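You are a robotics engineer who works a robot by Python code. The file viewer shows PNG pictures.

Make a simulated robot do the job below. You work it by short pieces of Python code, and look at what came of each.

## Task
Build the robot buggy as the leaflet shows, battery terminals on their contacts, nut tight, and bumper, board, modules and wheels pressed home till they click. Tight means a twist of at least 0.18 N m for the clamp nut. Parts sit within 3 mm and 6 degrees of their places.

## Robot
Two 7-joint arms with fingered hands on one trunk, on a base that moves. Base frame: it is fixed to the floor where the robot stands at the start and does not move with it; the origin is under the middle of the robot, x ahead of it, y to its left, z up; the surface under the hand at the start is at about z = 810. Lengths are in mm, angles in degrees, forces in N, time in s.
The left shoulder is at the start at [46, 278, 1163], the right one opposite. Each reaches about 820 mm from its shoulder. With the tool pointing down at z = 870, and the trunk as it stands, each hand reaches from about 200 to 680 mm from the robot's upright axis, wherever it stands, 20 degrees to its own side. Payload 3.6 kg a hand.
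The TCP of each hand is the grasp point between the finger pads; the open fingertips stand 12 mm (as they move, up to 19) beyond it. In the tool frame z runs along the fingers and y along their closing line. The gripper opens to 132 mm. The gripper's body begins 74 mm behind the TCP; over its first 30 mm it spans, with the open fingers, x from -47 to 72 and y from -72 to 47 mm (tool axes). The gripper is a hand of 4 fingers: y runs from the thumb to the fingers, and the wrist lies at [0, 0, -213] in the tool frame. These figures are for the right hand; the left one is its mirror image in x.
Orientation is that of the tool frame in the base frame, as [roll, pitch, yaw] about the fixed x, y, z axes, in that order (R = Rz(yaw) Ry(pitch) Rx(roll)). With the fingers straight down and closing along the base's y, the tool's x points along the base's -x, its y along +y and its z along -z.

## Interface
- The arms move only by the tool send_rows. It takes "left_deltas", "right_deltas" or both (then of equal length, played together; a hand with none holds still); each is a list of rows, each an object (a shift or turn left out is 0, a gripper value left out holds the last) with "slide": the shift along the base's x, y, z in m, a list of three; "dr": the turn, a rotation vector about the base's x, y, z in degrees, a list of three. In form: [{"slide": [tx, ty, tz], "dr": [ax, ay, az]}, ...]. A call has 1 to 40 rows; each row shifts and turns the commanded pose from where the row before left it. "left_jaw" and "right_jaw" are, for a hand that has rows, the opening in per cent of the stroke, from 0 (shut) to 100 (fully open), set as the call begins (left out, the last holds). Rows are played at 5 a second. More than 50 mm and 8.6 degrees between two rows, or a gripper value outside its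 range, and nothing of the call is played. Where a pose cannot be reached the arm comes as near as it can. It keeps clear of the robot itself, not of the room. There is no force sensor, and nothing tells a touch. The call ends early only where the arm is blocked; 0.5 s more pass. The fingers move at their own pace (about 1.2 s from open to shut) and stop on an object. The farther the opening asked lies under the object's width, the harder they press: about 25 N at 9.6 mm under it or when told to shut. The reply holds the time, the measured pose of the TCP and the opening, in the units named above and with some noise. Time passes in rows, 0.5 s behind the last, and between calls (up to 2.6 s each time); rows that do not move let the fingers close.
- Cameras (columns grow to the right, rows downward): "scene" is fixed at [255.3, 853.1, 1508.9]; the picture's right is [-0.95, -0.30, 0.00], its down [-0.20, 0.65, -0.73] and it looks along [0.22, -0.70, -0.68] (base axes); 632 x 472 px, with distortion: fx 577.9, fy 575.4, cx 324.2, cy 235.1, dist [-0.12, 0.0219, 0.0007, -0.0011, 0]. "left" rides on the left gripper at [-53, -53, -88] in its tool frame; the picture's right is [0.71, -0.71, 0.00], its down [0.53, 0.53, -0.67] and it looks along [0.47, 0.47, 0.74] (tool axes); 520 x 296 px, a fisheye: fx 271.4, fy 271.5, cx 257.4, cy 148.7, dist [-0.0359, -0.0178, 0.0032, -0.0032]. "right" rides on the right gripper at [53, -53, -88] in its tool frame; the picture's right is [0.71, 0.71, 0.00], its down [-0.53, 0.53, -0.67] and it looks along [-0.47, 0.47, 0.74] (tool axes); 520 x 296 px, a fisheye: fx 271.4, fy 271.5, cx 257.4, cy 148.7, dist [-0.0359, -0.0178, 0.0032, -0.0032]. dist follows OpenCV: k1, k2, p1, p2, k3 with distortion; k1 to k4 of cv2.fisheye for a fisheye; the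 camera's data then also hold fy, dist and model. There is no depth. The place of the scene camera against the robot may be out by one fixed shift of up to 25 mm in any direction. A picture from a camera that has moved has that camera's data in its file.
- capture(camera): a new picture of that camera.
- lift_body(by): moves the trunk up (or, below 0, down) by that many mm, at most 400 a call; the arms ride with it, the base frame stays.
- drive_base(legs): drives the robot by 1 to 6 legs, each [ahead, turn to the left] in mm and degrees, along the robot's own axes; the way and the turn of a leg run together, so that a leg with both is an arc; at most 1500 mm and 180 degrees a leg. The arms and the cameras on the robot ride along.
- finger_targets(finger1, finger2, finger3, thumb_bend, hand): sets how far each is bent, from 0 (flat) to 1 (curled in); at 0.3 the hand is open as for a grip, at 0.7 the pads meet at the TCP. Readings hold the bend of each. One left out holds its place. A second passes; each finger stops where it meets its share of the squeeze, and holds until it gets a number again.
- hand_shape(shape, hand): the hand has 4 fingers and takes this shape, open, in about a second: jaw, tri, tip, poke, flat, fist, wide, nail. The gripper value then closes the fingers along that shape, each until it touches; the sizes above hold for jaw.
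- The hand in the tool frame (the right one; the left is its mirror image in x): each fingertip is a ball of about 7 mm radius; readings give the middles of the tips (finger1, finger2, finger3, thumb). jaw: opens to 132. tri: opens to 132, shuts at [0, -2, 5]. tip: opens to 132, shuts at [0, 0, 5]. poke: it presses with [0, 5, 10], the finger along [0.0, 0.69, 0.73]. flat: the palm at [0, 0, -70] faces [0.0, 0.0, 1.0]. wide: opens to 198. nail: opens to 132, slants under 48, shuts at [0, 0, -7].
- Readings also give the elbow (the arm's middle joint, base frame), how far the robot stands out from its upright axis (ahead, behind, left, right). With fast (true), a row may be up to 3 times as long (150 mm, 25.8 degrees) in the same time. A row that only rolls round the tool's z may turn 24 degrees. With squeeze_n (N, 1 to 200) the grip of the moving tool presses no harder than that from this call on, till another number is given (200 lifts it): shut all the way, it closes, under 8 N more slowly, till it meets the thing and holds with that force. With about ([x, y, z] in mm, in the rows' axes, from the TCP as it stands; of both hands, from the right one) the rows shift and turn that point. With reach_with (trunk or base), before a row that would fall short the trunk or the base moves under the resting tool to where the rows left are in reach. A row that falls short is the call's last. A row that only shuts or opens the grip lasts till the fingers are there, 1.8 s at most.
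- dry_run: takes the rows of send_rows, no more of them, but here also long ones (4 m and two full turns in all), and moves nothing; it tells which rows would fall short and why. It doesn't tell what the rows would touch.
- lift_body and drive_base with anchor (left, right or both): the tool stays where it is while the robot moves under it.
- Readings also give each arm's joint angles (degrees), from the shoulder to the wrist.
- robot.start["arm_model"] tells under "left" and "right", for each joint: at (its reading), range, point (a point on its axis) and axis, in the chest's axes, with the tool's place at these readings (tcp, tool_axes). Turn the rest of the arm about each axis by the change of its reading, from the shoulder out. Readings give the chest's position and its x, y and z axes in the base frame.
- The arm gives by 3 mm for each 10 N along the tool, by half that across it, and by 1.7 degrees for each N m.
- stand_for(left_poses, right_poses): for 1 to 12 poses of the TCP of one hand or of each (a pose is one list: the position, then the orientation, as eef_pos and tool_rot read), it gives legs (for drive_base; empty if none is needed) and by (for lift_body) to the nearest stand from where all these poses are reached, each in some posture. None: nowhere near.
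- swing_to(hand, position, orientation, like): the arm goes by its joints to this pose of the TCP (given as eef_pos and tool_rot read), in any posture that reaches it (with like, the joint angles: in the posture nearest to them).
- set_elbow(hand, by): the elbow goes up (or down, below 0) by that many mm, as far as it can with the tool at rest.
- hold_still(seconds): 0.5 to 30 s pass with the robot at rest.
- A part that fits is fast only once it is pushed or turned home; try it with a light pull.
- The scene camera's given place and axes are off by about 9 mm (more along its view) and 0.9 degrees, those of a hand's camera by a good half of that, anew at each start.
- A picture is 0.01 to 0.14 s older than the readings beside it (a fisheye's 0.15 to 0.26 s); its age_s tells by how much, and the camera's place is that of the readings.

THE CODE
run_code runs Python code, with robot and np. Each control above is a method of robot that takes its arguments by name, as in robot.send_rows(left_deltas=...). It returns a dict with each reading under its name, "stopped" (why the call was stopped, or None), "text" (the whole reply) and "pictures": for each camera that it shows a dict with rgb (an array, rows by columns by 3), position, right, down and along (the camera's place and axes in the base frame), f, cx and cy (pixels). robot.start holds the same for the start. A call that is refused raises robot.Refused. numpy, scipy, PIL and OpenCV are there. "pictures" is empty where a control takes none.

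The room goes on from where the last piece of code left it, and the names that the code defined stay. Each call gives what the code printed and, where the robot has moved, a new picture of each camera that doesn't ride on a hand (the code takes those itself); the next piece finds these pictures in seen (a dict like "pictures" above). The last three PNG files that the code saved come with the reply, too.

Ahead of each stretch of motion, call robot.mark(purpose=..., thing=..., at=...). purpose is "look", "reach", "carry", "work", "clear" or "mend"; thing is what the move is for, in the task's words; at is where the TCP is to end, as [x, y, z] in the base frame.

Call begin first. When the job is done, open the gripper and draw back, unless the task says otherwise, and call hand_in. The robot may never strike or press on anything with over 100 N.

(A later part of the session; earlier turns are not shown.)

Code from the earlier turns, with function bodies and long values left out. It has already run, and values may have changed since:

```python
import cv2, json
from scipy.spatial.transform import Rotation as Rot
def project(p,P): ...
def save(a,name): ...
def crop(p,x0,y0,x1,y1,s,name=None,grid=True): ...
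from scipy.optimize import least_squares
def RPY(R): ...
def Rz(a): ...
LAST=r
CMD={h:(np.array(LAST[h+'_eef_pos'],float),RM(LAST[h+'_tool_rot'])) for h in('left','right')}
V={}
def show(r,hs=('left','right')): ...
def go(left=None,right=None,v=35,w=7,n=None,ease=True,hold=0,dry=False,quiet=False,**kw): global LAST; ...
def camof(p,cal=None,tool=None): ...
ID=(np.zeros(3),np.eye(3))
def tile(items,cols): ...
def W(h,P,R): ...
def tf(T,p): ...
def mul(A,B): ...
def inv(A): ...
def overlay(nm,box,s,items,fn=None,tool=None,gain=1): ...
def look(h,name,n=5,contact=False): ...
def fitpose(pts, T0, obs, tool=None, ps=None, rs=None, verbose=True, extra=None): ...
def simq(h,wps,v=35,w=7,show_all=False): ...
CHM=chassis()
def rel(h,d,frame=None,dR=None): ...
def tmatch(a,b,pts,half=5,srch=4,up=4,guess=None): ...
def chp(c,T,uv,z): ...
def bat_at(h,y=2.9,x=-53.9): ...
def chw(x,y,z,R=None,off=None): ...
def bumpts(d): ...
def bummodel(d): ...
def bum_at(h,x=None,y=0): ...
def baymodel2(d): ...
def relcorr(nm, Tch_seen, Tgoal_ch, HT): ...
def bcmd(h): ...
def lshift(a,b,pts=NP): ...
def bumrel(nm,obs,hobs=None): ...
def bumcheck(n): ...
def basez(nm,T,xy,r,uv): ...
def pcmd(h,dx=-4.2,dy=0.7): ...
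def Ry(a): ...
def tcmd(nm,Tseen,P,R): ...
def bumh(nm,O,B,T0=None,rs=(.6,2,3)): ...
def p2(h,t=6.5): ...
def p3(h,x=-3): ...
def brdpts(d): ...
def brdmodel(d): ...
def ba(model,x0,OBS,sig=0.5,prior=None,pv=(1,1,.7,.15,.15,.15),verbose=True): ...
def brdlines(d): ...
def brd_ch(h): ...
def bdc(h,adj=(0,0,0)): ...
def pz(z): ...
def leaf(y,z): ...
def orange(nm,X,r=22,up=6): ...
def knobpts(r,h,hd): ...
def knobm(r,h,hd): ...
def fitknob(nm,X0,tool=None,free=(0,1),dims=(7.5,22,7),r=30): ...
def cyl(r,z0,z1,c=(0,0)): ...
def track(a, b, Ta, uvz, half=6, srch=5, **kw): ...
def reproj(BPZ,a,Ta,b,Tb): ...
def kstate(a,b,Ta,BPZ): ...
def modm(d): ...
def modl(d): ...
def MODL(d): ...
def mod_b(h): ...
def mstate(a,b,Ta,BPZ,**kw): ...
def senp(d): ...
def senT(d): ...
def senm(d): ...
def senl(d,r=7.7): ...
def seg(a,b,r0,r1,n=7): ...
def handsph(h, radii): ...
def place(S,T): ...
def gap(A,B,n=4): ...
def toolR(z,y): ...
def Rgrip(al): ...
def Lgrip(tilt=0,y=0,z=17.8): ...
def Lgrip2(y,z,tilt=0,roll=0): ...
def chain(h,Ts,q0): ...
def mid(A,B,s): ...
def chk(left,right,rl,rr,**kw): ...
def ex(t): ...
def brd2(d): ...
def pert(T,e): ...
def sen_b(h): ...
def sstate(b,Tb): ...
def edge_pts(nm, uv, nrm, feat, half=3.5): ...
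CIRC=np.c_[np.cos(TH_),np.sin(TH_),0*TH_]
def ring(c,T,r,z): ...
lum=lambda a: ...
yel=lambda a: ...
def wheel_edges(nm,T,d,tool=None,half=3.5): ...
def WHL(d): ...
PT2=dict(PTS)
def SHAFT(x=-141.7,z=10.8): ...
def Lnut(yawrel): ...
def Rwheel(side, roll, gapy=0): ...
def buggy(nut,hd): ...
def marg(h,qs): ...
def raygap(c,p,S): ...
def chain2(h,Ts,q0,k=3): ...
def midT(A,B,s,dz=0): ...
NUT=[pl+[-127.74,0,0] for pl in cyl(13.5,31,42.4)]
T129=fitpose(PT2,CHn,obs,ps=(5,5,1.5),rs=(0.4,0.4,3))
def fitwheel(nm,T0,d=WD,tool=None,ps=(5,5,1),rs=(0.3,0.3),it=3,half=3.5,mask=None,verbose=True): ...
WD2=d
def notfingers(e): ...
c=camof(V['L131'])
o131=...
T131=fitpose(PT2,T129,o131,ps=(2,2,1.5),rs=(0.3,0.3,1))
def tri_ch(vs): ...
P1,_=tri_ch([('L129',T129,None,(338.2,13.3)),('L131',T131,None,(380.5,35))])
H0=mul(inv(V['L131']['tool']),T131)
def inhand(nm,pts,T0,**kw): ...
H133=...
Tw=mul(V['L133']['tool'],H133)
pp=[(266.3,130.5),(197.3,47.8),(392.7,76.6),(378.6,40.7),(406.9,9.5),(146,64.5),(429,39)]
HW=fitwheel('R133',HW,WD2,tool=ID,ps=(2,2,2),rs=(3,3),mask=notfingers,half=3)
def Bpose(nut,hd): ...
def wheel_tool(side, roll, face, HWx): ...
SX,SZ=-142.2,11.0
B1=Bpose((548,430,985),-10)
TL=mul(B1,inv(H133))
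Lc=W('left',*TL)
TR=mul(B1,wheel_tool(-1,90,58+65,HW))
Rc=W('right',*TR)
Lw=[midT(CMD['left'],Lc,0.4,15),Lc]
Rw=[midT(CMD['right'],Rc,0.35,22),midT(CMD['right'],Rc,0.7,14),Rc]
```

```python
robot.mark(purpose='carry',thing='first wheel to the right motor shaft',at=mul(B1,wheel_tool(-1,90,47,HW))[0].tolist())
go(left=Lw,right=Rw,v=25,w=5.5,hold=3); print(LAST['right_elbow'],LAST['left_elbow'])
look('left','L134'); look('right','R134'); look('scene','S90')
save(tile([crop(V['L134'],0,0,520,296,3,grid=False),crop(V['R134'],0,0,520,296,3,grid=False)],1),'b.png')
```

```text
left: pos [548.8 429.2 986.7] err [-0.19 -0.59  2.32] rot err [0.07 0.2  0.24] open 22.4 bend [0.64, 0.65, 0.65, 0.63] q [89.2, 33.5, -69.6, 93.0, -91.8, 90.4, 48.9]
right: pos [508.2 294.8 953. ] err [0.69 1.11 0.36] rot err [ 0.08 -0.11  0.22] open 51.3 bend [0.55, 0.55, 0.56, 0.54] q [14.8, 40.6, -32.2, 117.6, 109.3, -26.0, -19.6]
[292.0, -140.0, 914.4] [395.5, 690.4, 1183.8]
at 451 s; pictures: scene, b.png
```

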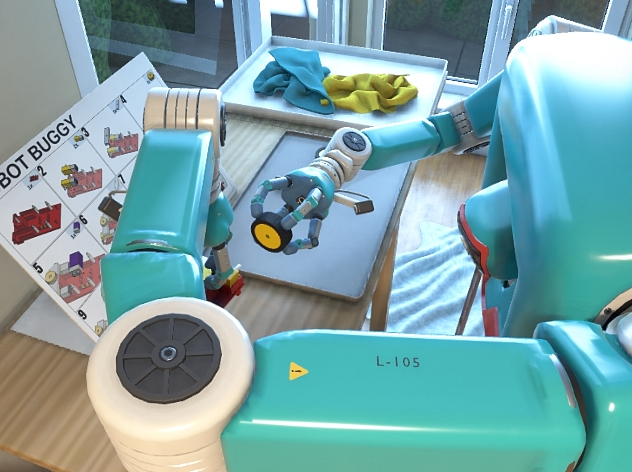

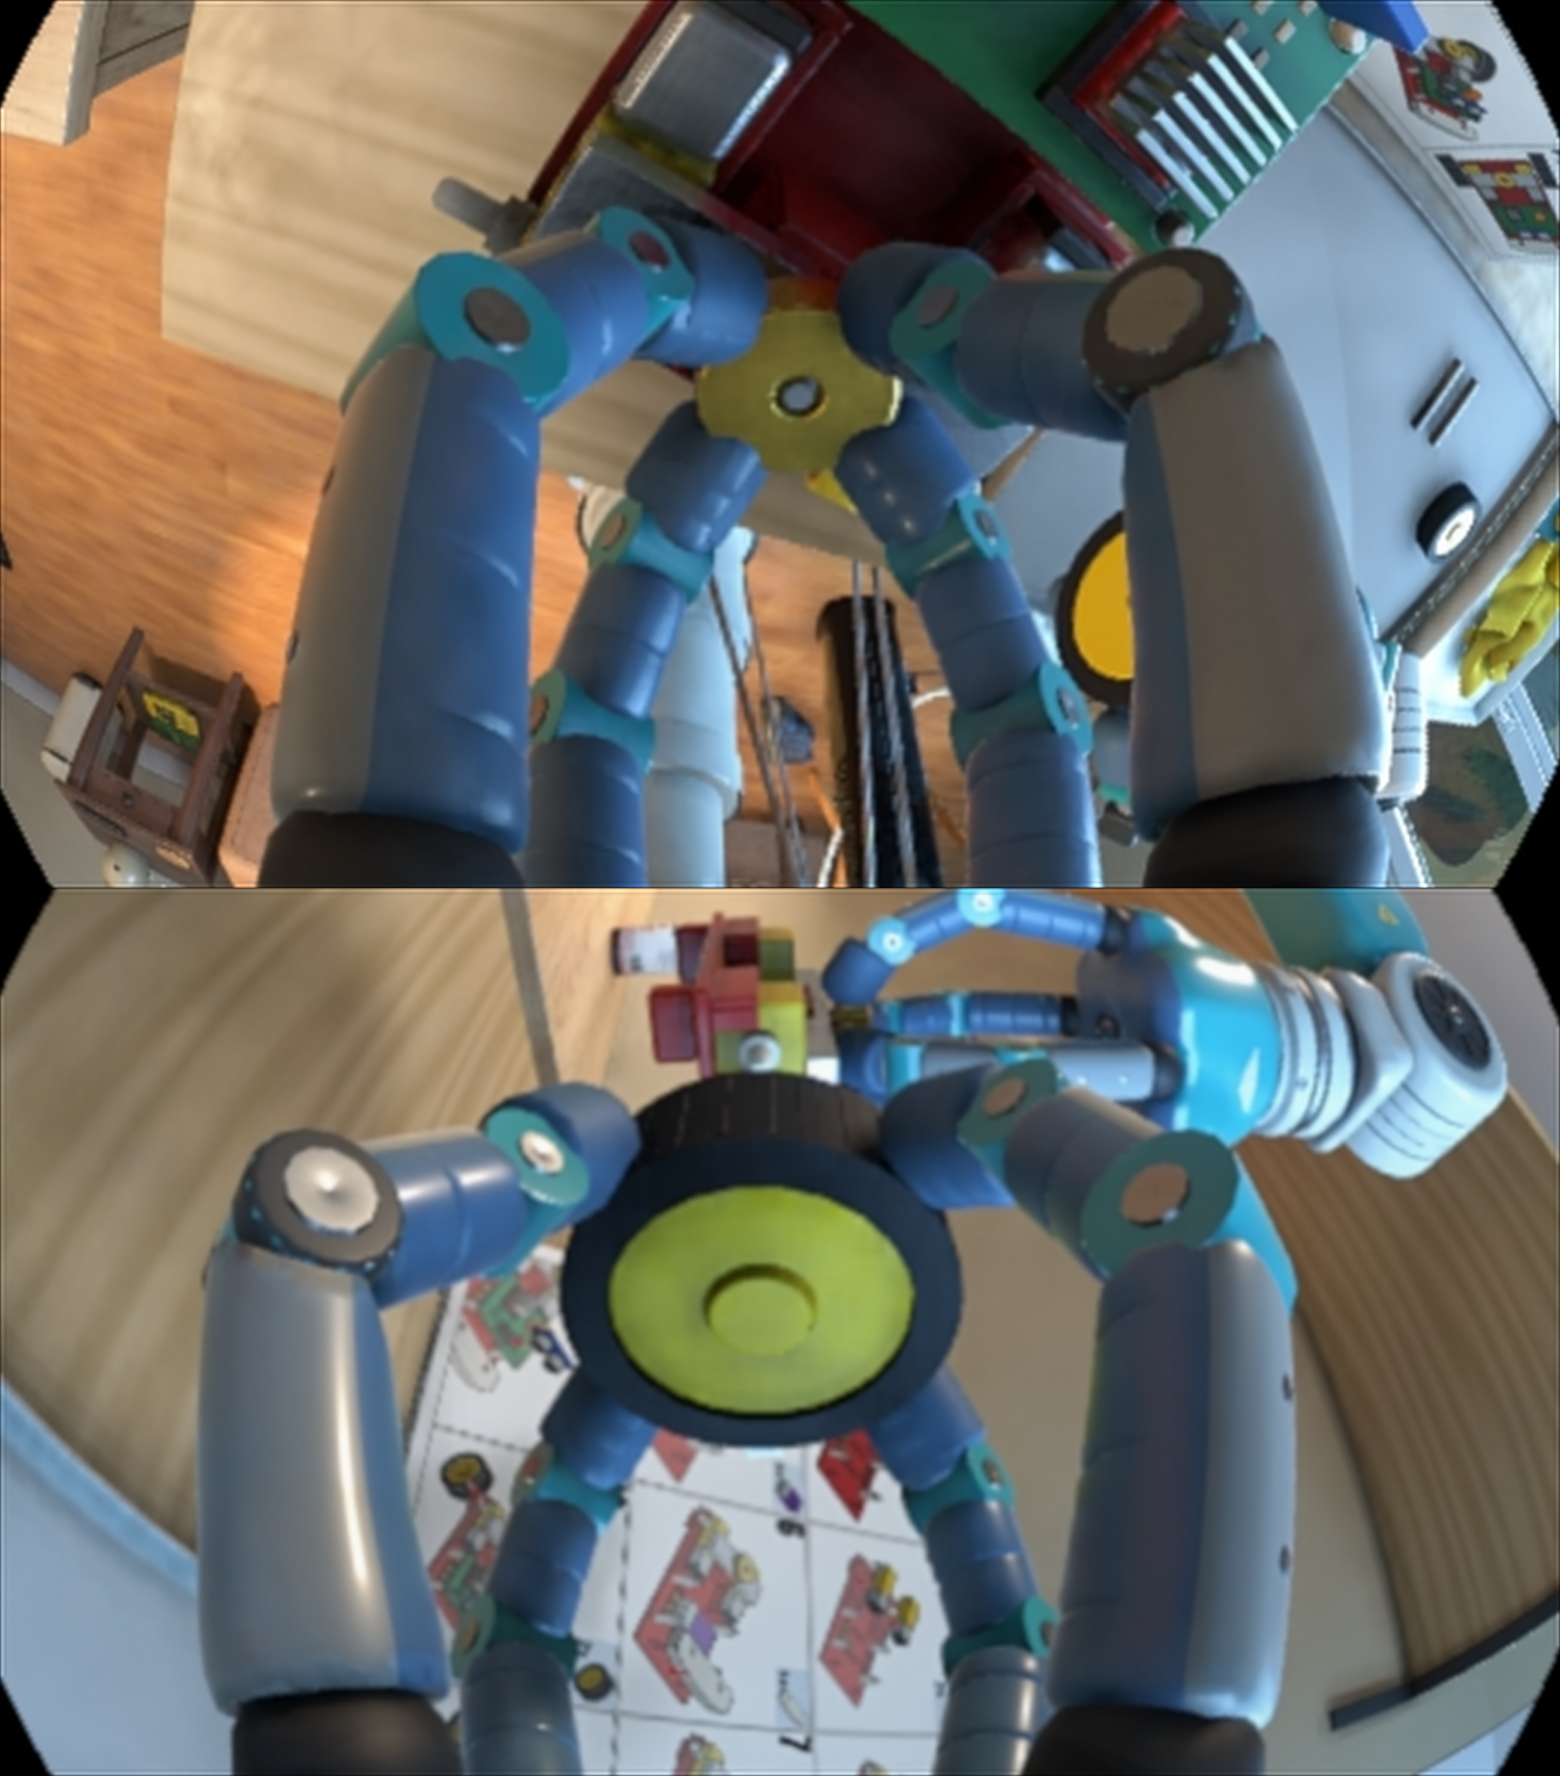

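```python
B134=mul(V['L134']['tool'],H133); Wr=mul(V['R134']['tool'],HW)
FEET=[]
save(overlay('R134',(195,0,315,75),14,[(B134,SHAFT(SX,SZ)+NUT),(B134,CHM[:6])],gain=-0.8),'a.png')
save(overlay('R134',(195,0,315,75),14,[],gain=-0.8),'b.png')
save(tile([overlay('L134',(330,0,460,110),6,[],gain=-0.7),overlay('L134',(135,25,265,135),6,[(B134,SHAFT(SX,SZ))],gain=-0.7),overlay('L134',(300,130,430,240),6,[(Wr,WHL(WD2)),(B134,SHAFT(SX,SZ))],gain=-0.7),overlay('S90',(240,205,305,260),12,[(Wr,WHL(WD2))])],2),'c.png')
pp=[(266.3,130.5),(197.3,47.8),(392.7,76.6),(378.6,40.7),(406.9,9.5),(146,64.5),(429,39)]
print(tmatch('L133','L134',pp,half=6,srch=3)-np.c_[np.array(pp),np.zeros(len(pp))])
```

```text
[[-0.29  0.72  0.91]
 [-0.95 -0.15  0.81]
 [ 1.17  2.03  0.83]
 [ 0.81  2.46  0.97]
 [ 2.25  3.    0.92]
 [ 0.75  3.   -0.13]
 [ 1.23  2.49  0.74]]
at 451 s; pictures: a.png, b.png, c.png
```

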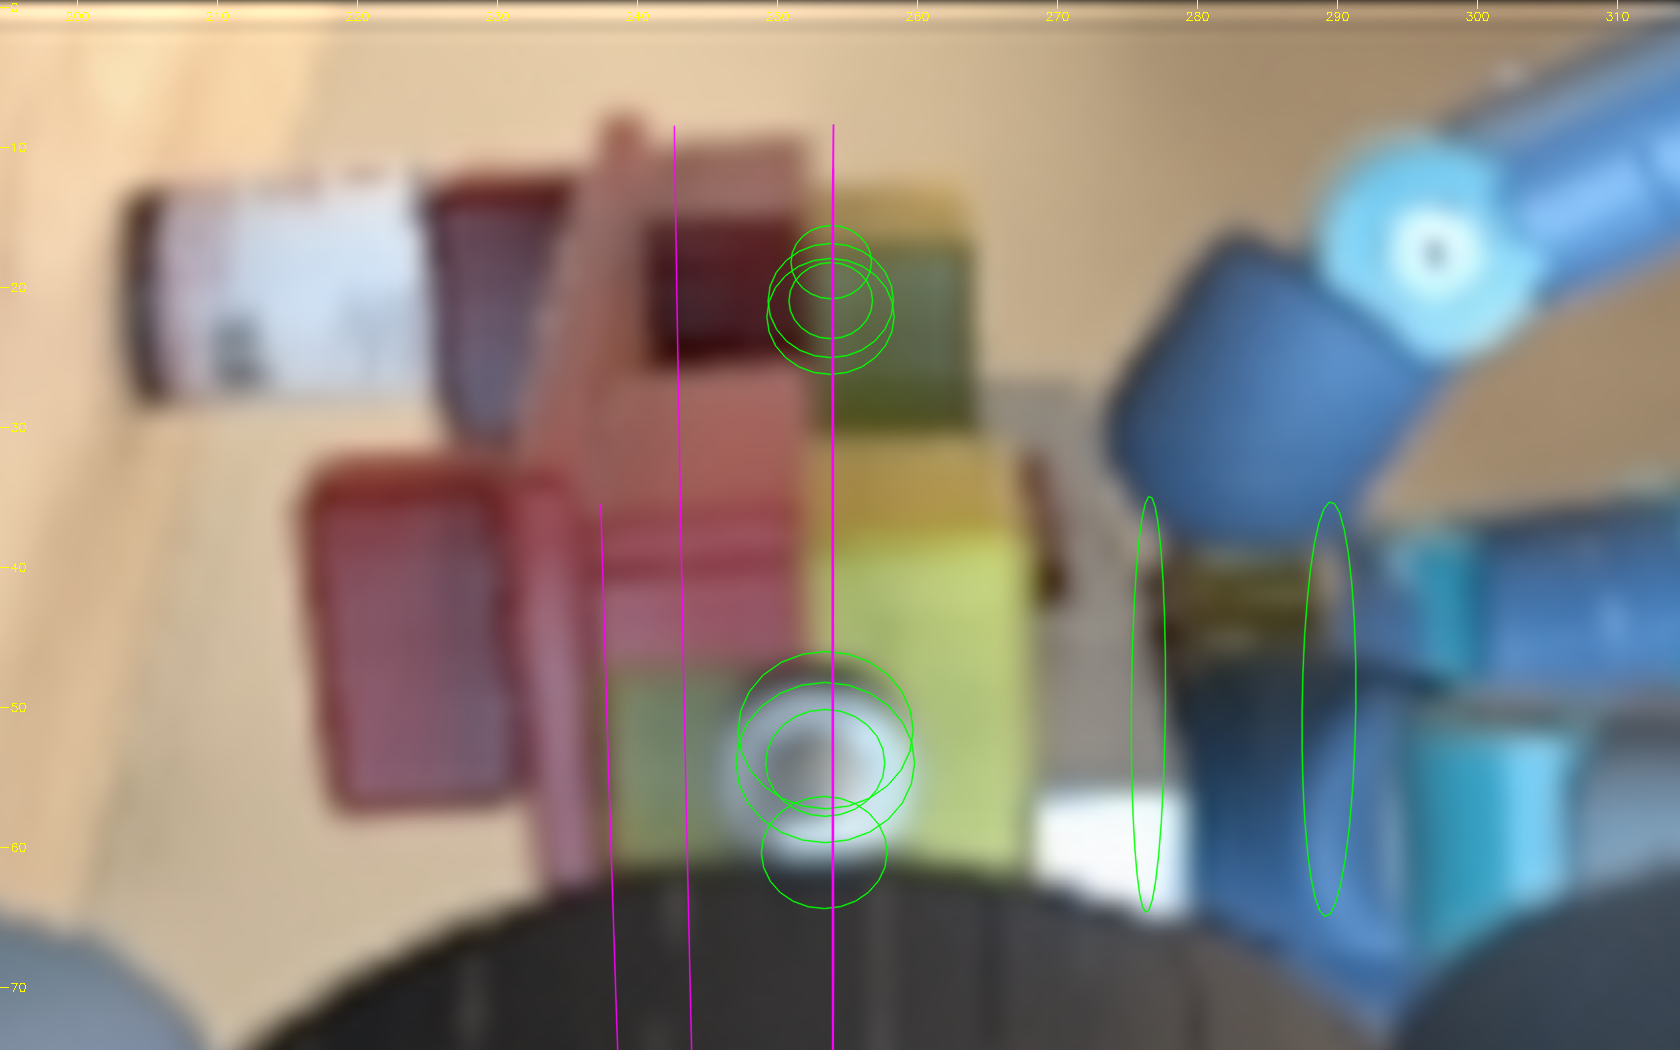

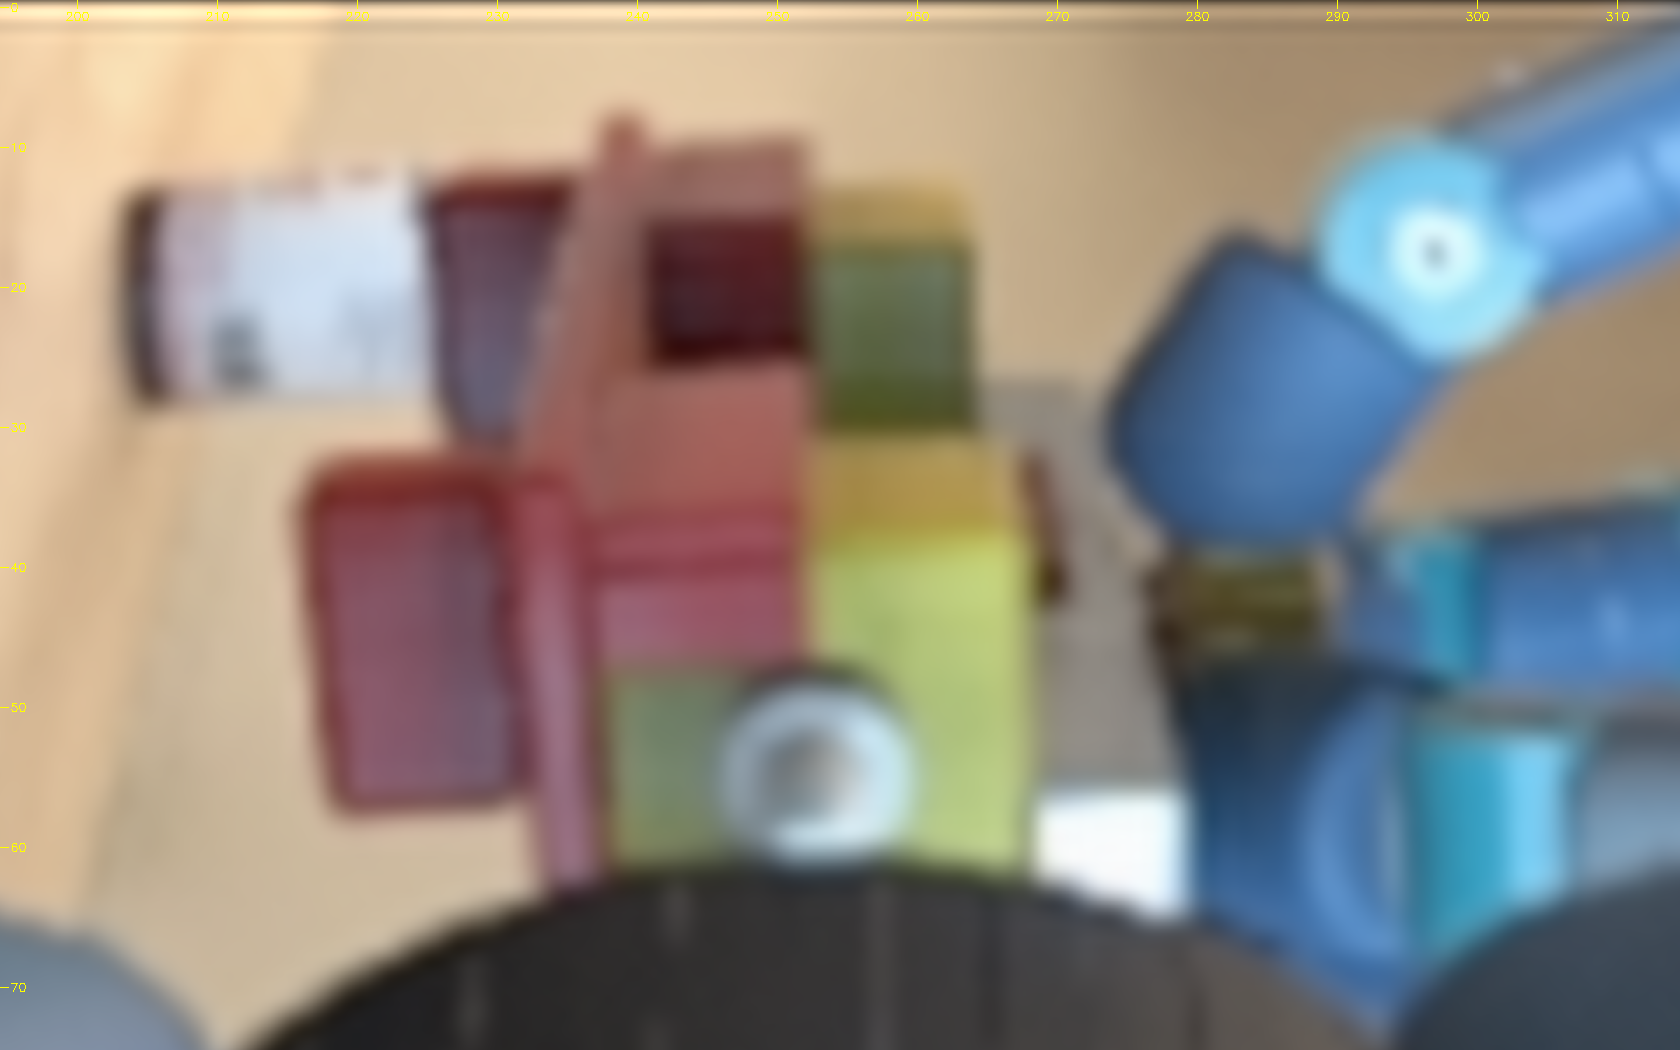

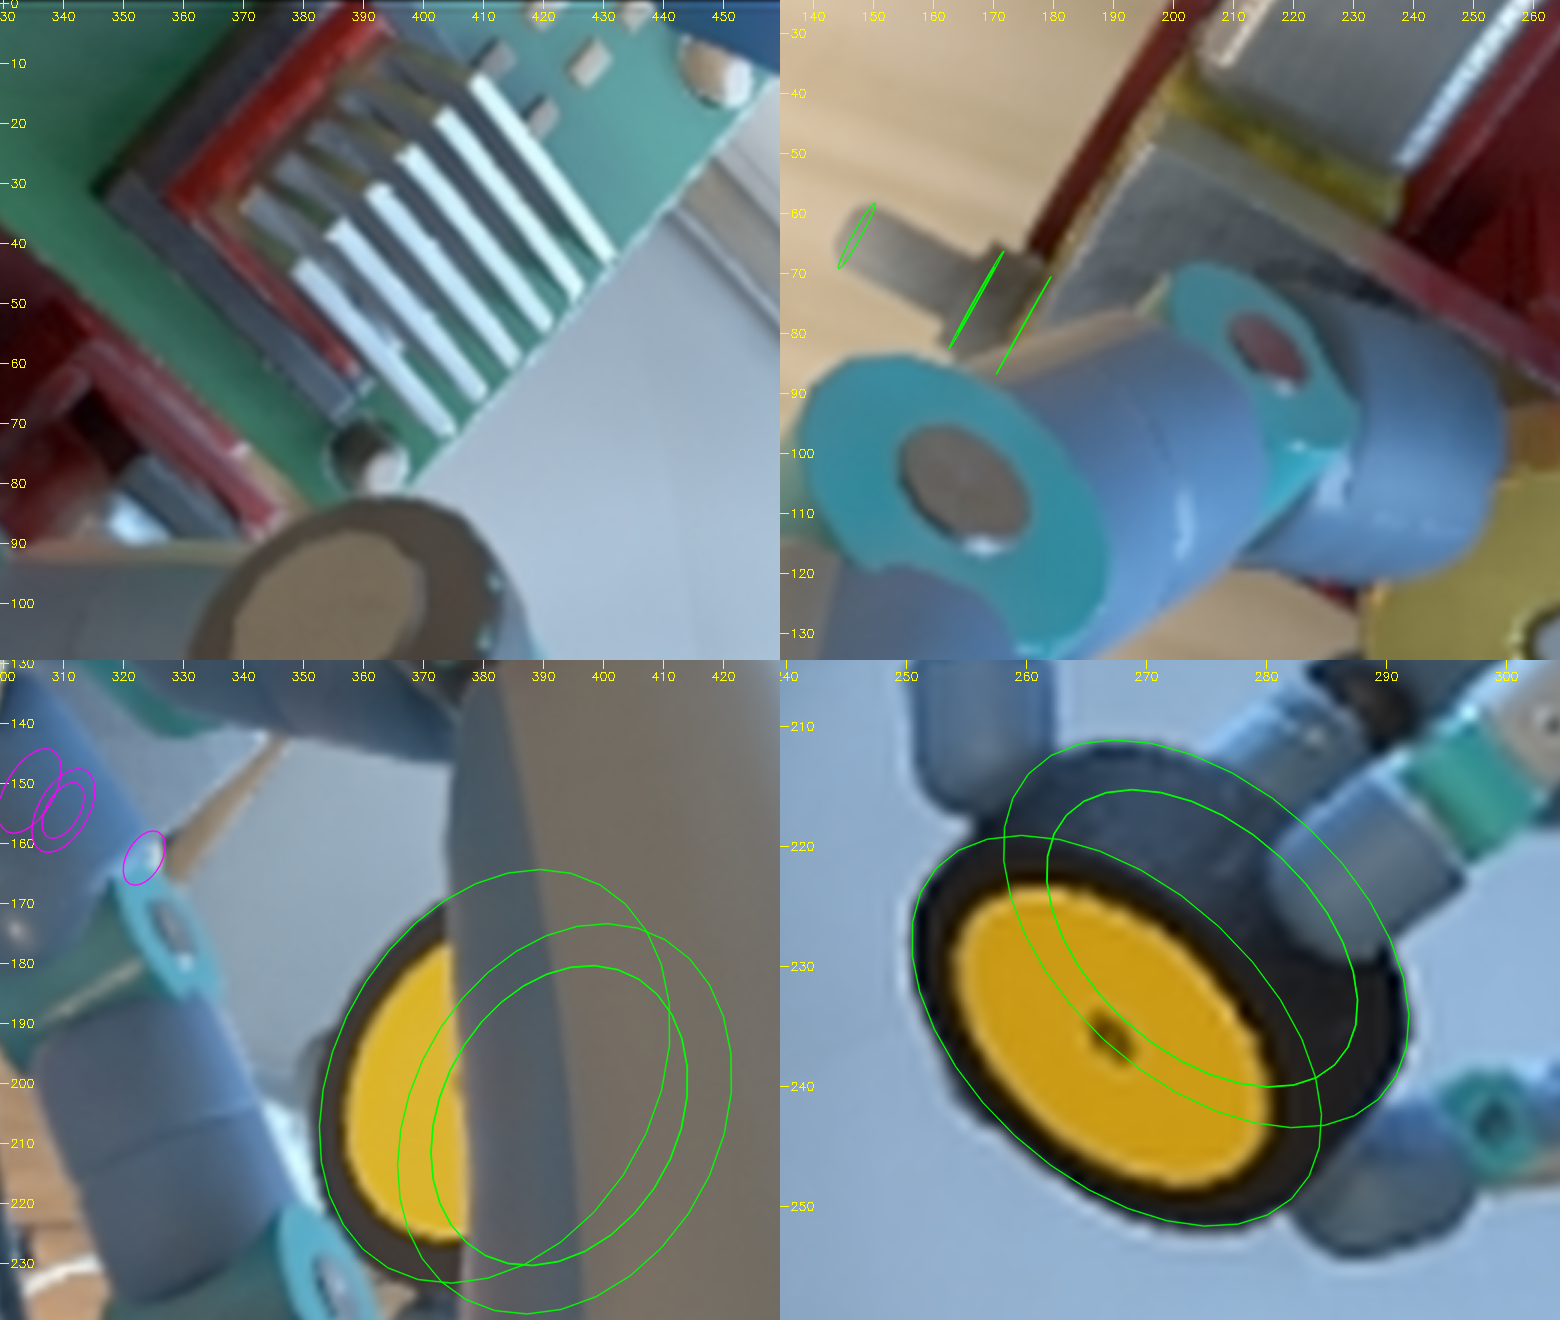

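```python
PT2.update(Rcol=np.array([SX,-47.2,SZ]),motL=np.array([-153.2,41,22.]),motR=np.array([-153.2,-41,22.]),motRi=np.array([-153.2,-22,22.]),FRt=np.array([-31.6,-34.3,31.7]))
HW=fitwheel('R134',HW,WD2,tool=ID,ps=(1,1,1),rs=(1,1),mask=notfingers,half=3); print(HW[0],HW[1][:,2].round(3))
def bore_edges(nm,T,tool,sel,half=3.0,rings=('disc','tyre')):
    c=camof(V[nm],tool=tool); o=[]
    for key,r,z,feat,thr in [('disc',21.2,0.3,yel,0.06),('tyre',WD2['r'],0,lum,0.12),('tyre2',WD2['r'],WD2['w'],lum,0.12)]:
        if key not in rings: continue
        uv,n=ring(c,T,r,z); e,g,_,_=edge_pts(nm,uv,n,feat,half); ok=sel(key,e)&(g>thr); o.append((r,z,ok,e,n))
    return o
def joint(nl,nr,H0,HWx,lpts,rpts,sel=None,rings=('disc','tyre'),side=-1,ps=1.2,rs=0.35,hs=(2,2),it=2,x0=None):
    TLn=V[nl]['tool']; TRn=V[nr]['tool']; cl=camof(V[nl],tool=TLn)
    def un(x):
        H=(H0[0]+x[:3],Rot.from_rotvec(np.radians(x[3:6])).as_matrix()@H0[1]); n=np.array([-127.74,0,38.]); H=(H[0]+H0[1]@n-H[1]@n,H[1])
        TRx=(TRn[0]+x[6:9],Rot.from_rotvec(np.radians(x[9:12])).as_matrix()@TRn[1]); return H,TRx
    x=np.zeros(12) if x0 is None else x0
    for i in range(it):
        H,TRx=un(x); E=bore_edges(nl,mul(TRx,HWx),TLn,sel,3 if i==0 else 2,rings) if sel else []
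        def f(x):
            H,TRx=un(x); B=mul(TLn,H); cr=camof(V[nr],tool=TRx); Wt=mul(TRx,HWx)
            r=[(project(cl,tf(B,PT2[k]))-uv)/(s or 0.7) for k,uv,s in lpts]+[(project(cr,tf(B,PT2[k]))-uv)/(s or 0.7) for k,uv,s in rpts]
            r+=[((project(cl,tf(Wt,CIRC*a+[0,0,z]))-e)*n).sum(1)[ok]/1.2 for a,z,ok,e,n in E]
            return np.concatenate(r+[x[:3]/hs[0],x[3:6]/hs[1],x[6:9]/ps,x[9:]/rs])
        s=least_squares(f,x,loss='soft_l1',f_scale=1.5); x=s.x
    H,TRx=un(x); B=mul(TLn,H); Wc=mul(inv(B),mul(TRx,HWx))
    def out(x): H,TRx=un(x); return mul(inv(mul(TLn,H)),mul(TRx,HWx))[0]
    J=np.array([(out(x+0.01*e)-out(x))/0.01 for e in np.eye(12)]).T; sd=np.sqrt(np.diag(J@np.linalg.pinv(s.jac.T@s.jac)@J.T))
    k=0; res=[]
    for key,uv,sg in list(lpts)+list(rpts): res.append((key,(s.fun[k:k+2]*(sg or 0.7)).round(1).tolist())); k+=2
    print('x',x.round(2)); print(res); print('edge n',[int(o[2].sum()) for o in E],'rms',np.sqrt(np.mean((1.2*s.fun[k:-12])**2)).round(2) if E else None)
    print('bore centre in chassis',Wc[0].round(2),'off axis',(Wc[0]-[SX,0,SZ])[[0,2]].round(2),'+-',sd.round(2),'axis tilt deg',np.degrees(Wc[1][[0,2],2]).round(2),'chassis',RPY(B[1]))
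    return dict(H=H,TR=TRx,B=B,Wc=Wc,x=x,nl=nl,nr=nr)
l134=[('stud2',(266,131.2),0.5),('barLF',(196.4,47.7),0),('RRt',(393.7,78.6),0),('Ltip',(145.2,63.5),1),('fin1',(379.3,43.2),0),('fin1b',(403.8,71.3),0),('fin6',(409,12.8),0),('fin6b',(430.6,41.7),0),('sock',(344.2,31.3),1),('Lcol',(163.8,73.2),1),('FRt',(452,13.8),1)]
r134=[('Rcol',(252.9,55.0),0.4),('motL',(263.9,12.3),1),('motR',(268.2,37.8),1),('motRi',(267.2,30.5),1)]
J1=joint('L134','R134',H133,HW,l134,r134,sel=lambda k,e:(e[:,0]<371)&((k=='disc')|(e[:,1]<190)))
```

```text
d [ 0.16 -0.04 -0.14 -0.17 -0.42] +- [0.12 0.12 0.14 0.25 0.24] n [70, 37, 12] rms px 0.31
[-0.59  1.03 17.13] [-0.01  0.01 -1.  ]
x [-0.12  0.27 -0.4   0.48 -0.12  0.71 -1.97  1.81  0.29  0.18 -0.01 -0.96]
[('stud2', [0.1, 1.2]), ('barLF', [-0.0, -0.7]), ('RRt', [-0.4, 0.3]), ('Ltip', [-0.0, -1.6]), ('fin1', [0.1, 0.4]), ('fin1b', [0.5, 0.3]), ('fin6', [-1.4, -0.9]), ('fin6b', [-0.1, 0.5]), ('sock', [0.4, 0.1]), ('Lcol', [-0.0, -1.2]), ('FRt', [-1.8, -0.3]), ('Rcol', [-0.1, 0.6]), ('motL', [0.6, -0.5]), ('motR', [0.2, 0.4]), ('motRi', [0.1, -0.2])]
edge n [29, 8] rms 0.8
bore centre in chassis [-143.6  -121.43   11.65] off axis [-1.4   0.65] +- [0.82 0.99 0.72] axis tilt deg [-0.07 -0.53] chassis [  0.2   -0.31 -10.51]
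at 451 s; pictures: none, as the robot has not moved
```

```python
Fb=J1['B'][1]
d=np.array([0.9,(-66)-J1['Wc'][0][1]-0.8,-0.5]); print(d,Fb@d)
go(right=[rel('right',d,Fb)],v=16,hold=3); print(LAST['right_elbow']); show(LAST,['left'])
look('left','L135'); look('right','R135'); look('scene','S91')
B=mul(V['L135']['tool'],J1['H']); Wr=mul(V['R135']['tool'],HW)
BORE=cyl(21.2,0.3,0.3)+cyl(3,0,0)+cyl(WD2['r'],0,WD2['w'])
save(tile([overlay('L135',(295,120,405,230),8,[(Wr,BORE),(B,SHAFT(SX,SZ))],gain=-0.7),overlay('L135',(295,120,405,230),8,[],gain=-0.7)],2),'a.png')
save(tile([crop(V['L135'],0,0,520,296,3,grid=False),crop(V['R135'],0,0,520,296,3,grid=False)],1),'b.png')
save(overlay('S91',(190,220,290,310),10,[(Wr,BORE),(B,SHAFT(SX,SZ))]),'c.png')
```

```text
[ 0.9  54.63 -0.5 ] [10.85 53.55 -0.31]
right: pos [518.4 347.8 952.9] err [0.03 0.56 0.56] rot err [ 0.08 -0.11  0.22] open 51.3 bend [0.55, 0.55, 0.56, 0.54] q [23.9, 36.8, -41.1, 113.1, 101.8, -19.1, -12.2]
[333.6, -104.6, 917.6]
left: pos [548.9 429.4 986.7] err [-0.09 -0.39  2.32] rot err [0.07 0.2  0.24] open 22.3 bend [0.64, 0.65, 0.65, 0.63] q [89.3, 33.6, -69.5, 93.0, -91.8, 90.5, 48.9]
at 453 s; pictures: scene, a.png, b.png, c.png
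```

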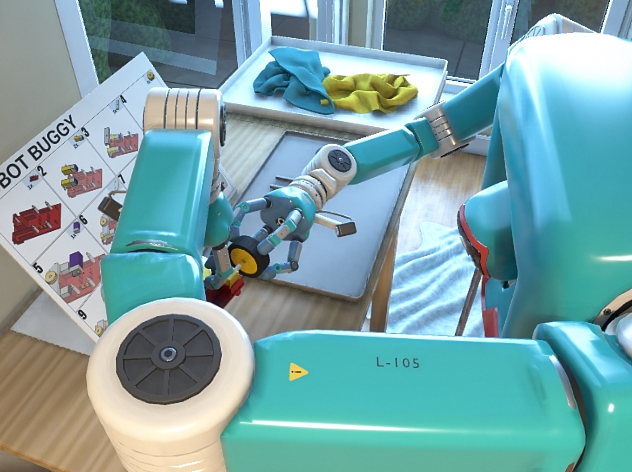

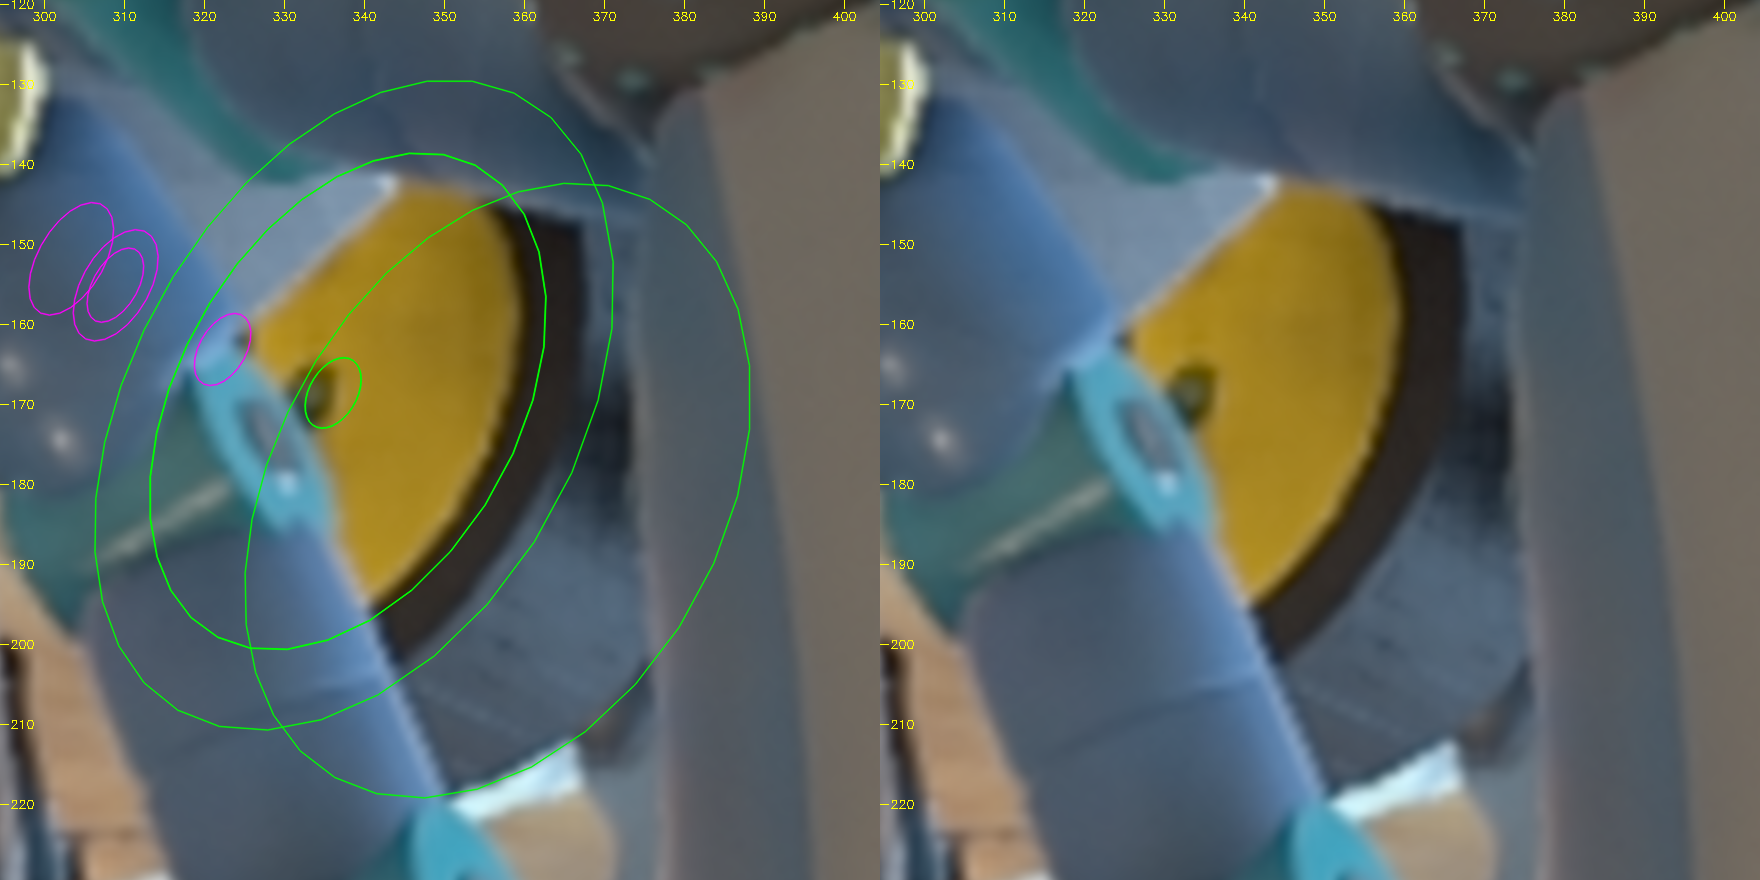

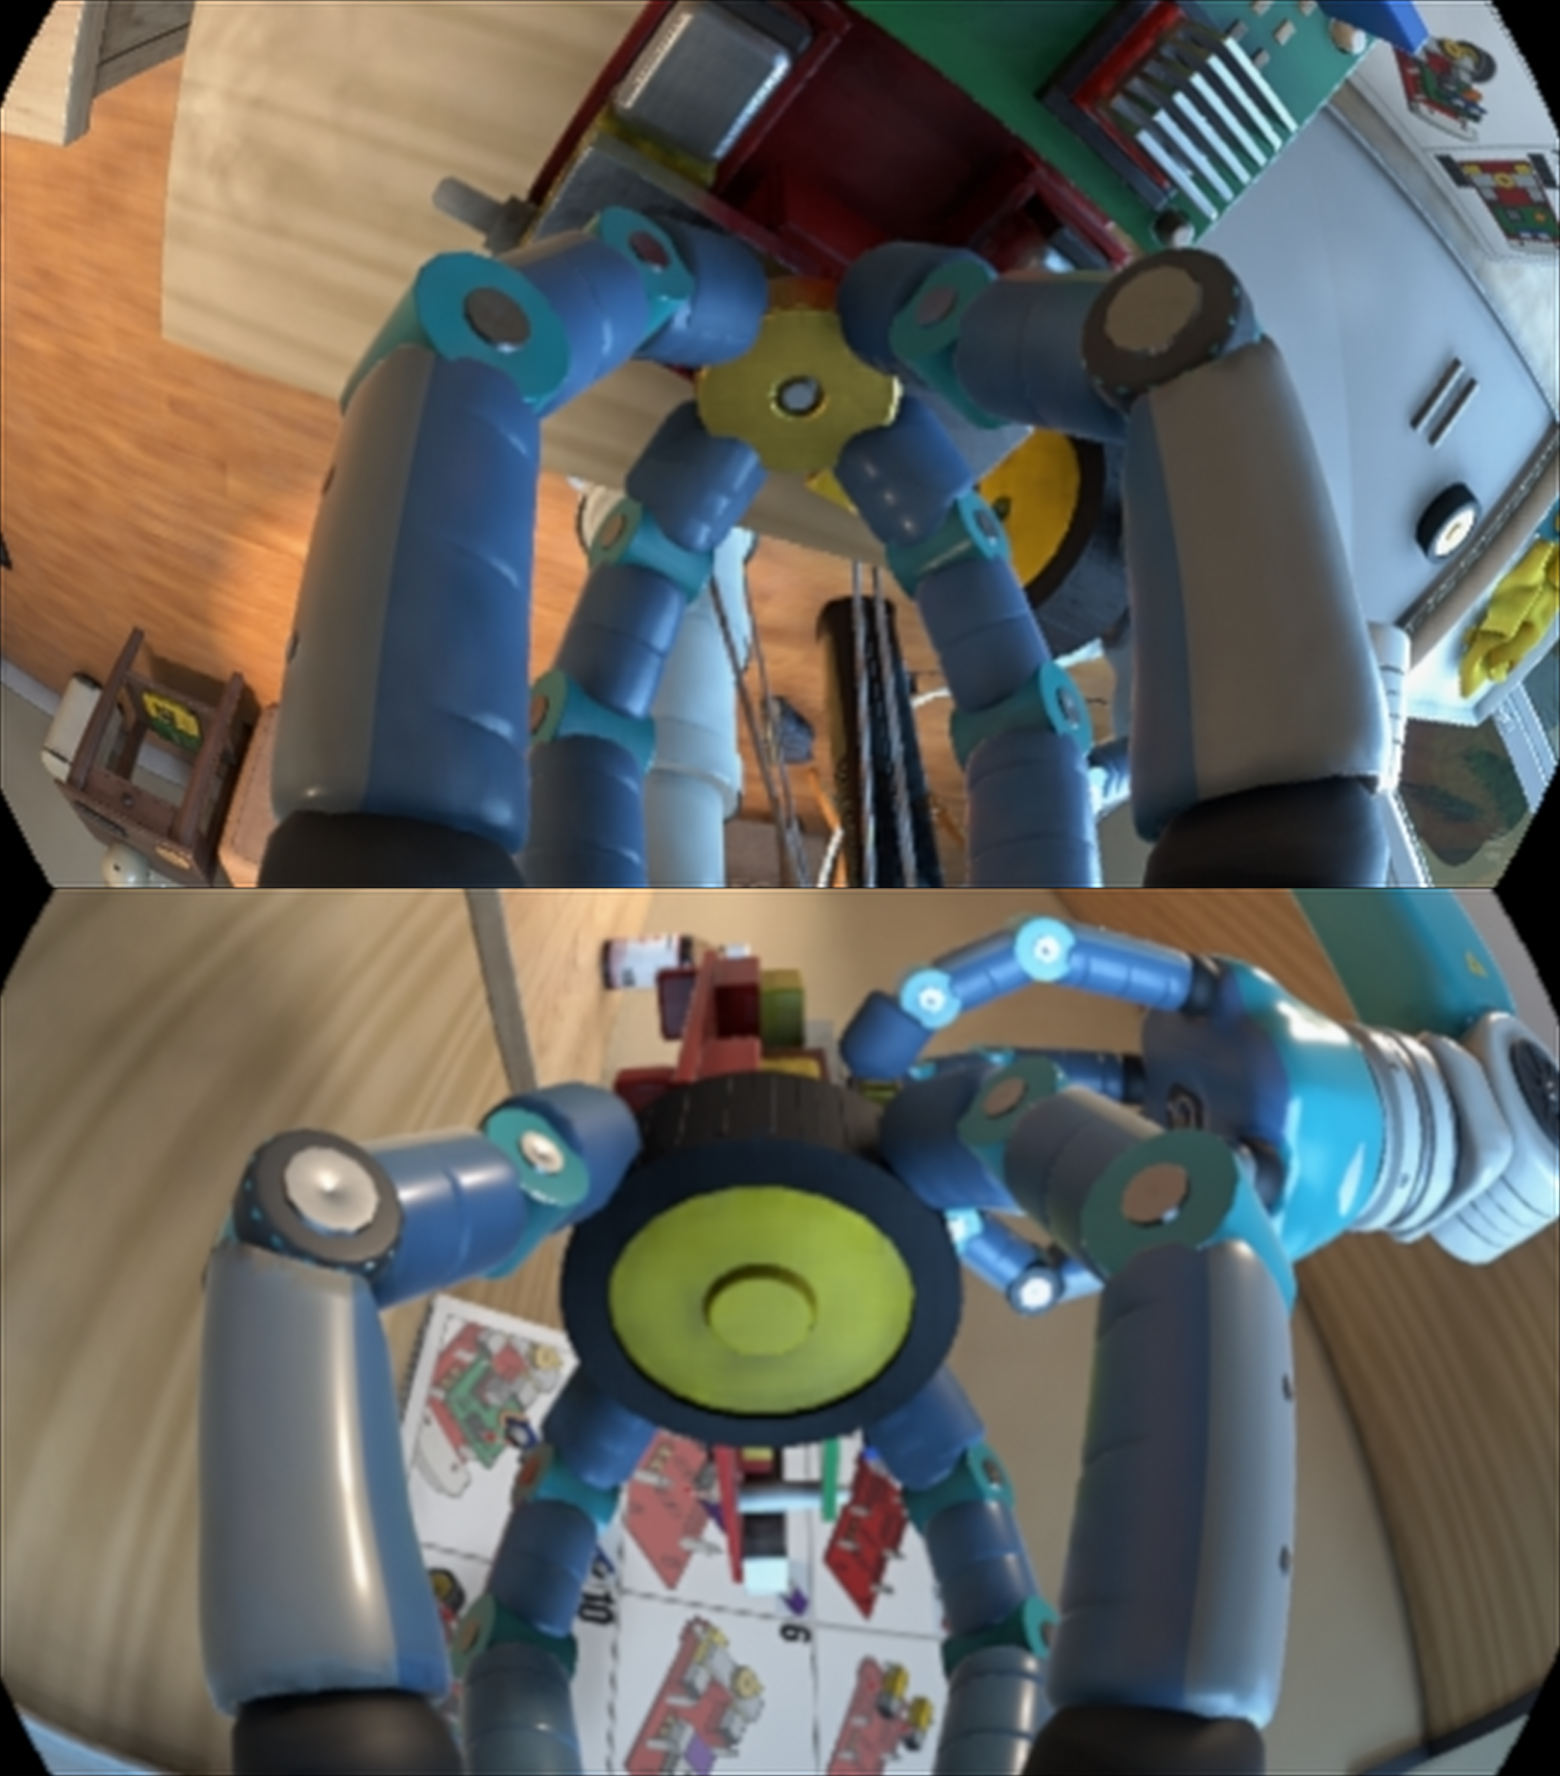

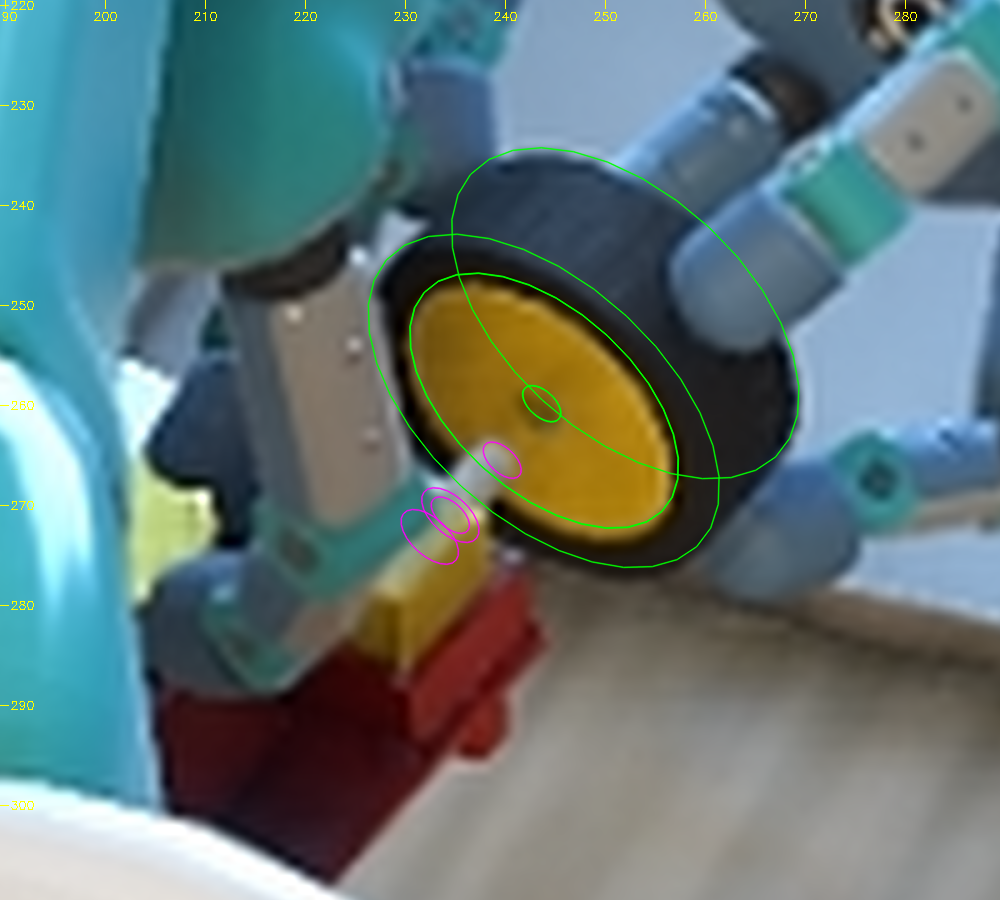

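```python
def marks(nm,box,s,T,keys,tool=None,gain=-0.8):
    a=overlay(nm,box,s,[],gain=gain); c=camof(V[nm],tool=tool)
    for k in keys:
        u,v=project(c,tf(T,PT2[k])); x,y=int((u-box[0])*s),int((v-box[1])*s); cv2.drawMarker(a,(x,y),(0,255,0),cv2.MARKER_CROSS,10,1)
    return a
keys=['motL','motR','motRi','lro','rro','rri','cFL','pFR','ufr','urr','urrb','sFR','FRt','barRF']
save(marks('R135',(195,10,315,75),14,B,keys),'a.png')
save(marks('R135',(220,175,300,245),14,B,keys),'b.png')
look('scene','S91',n=12)
save(overlay('S91',(220,240,265,285),24,[],gain=-0.8),'c.png')
```

```text
at 453 s; pictures: a.png, b.png, c.png
```

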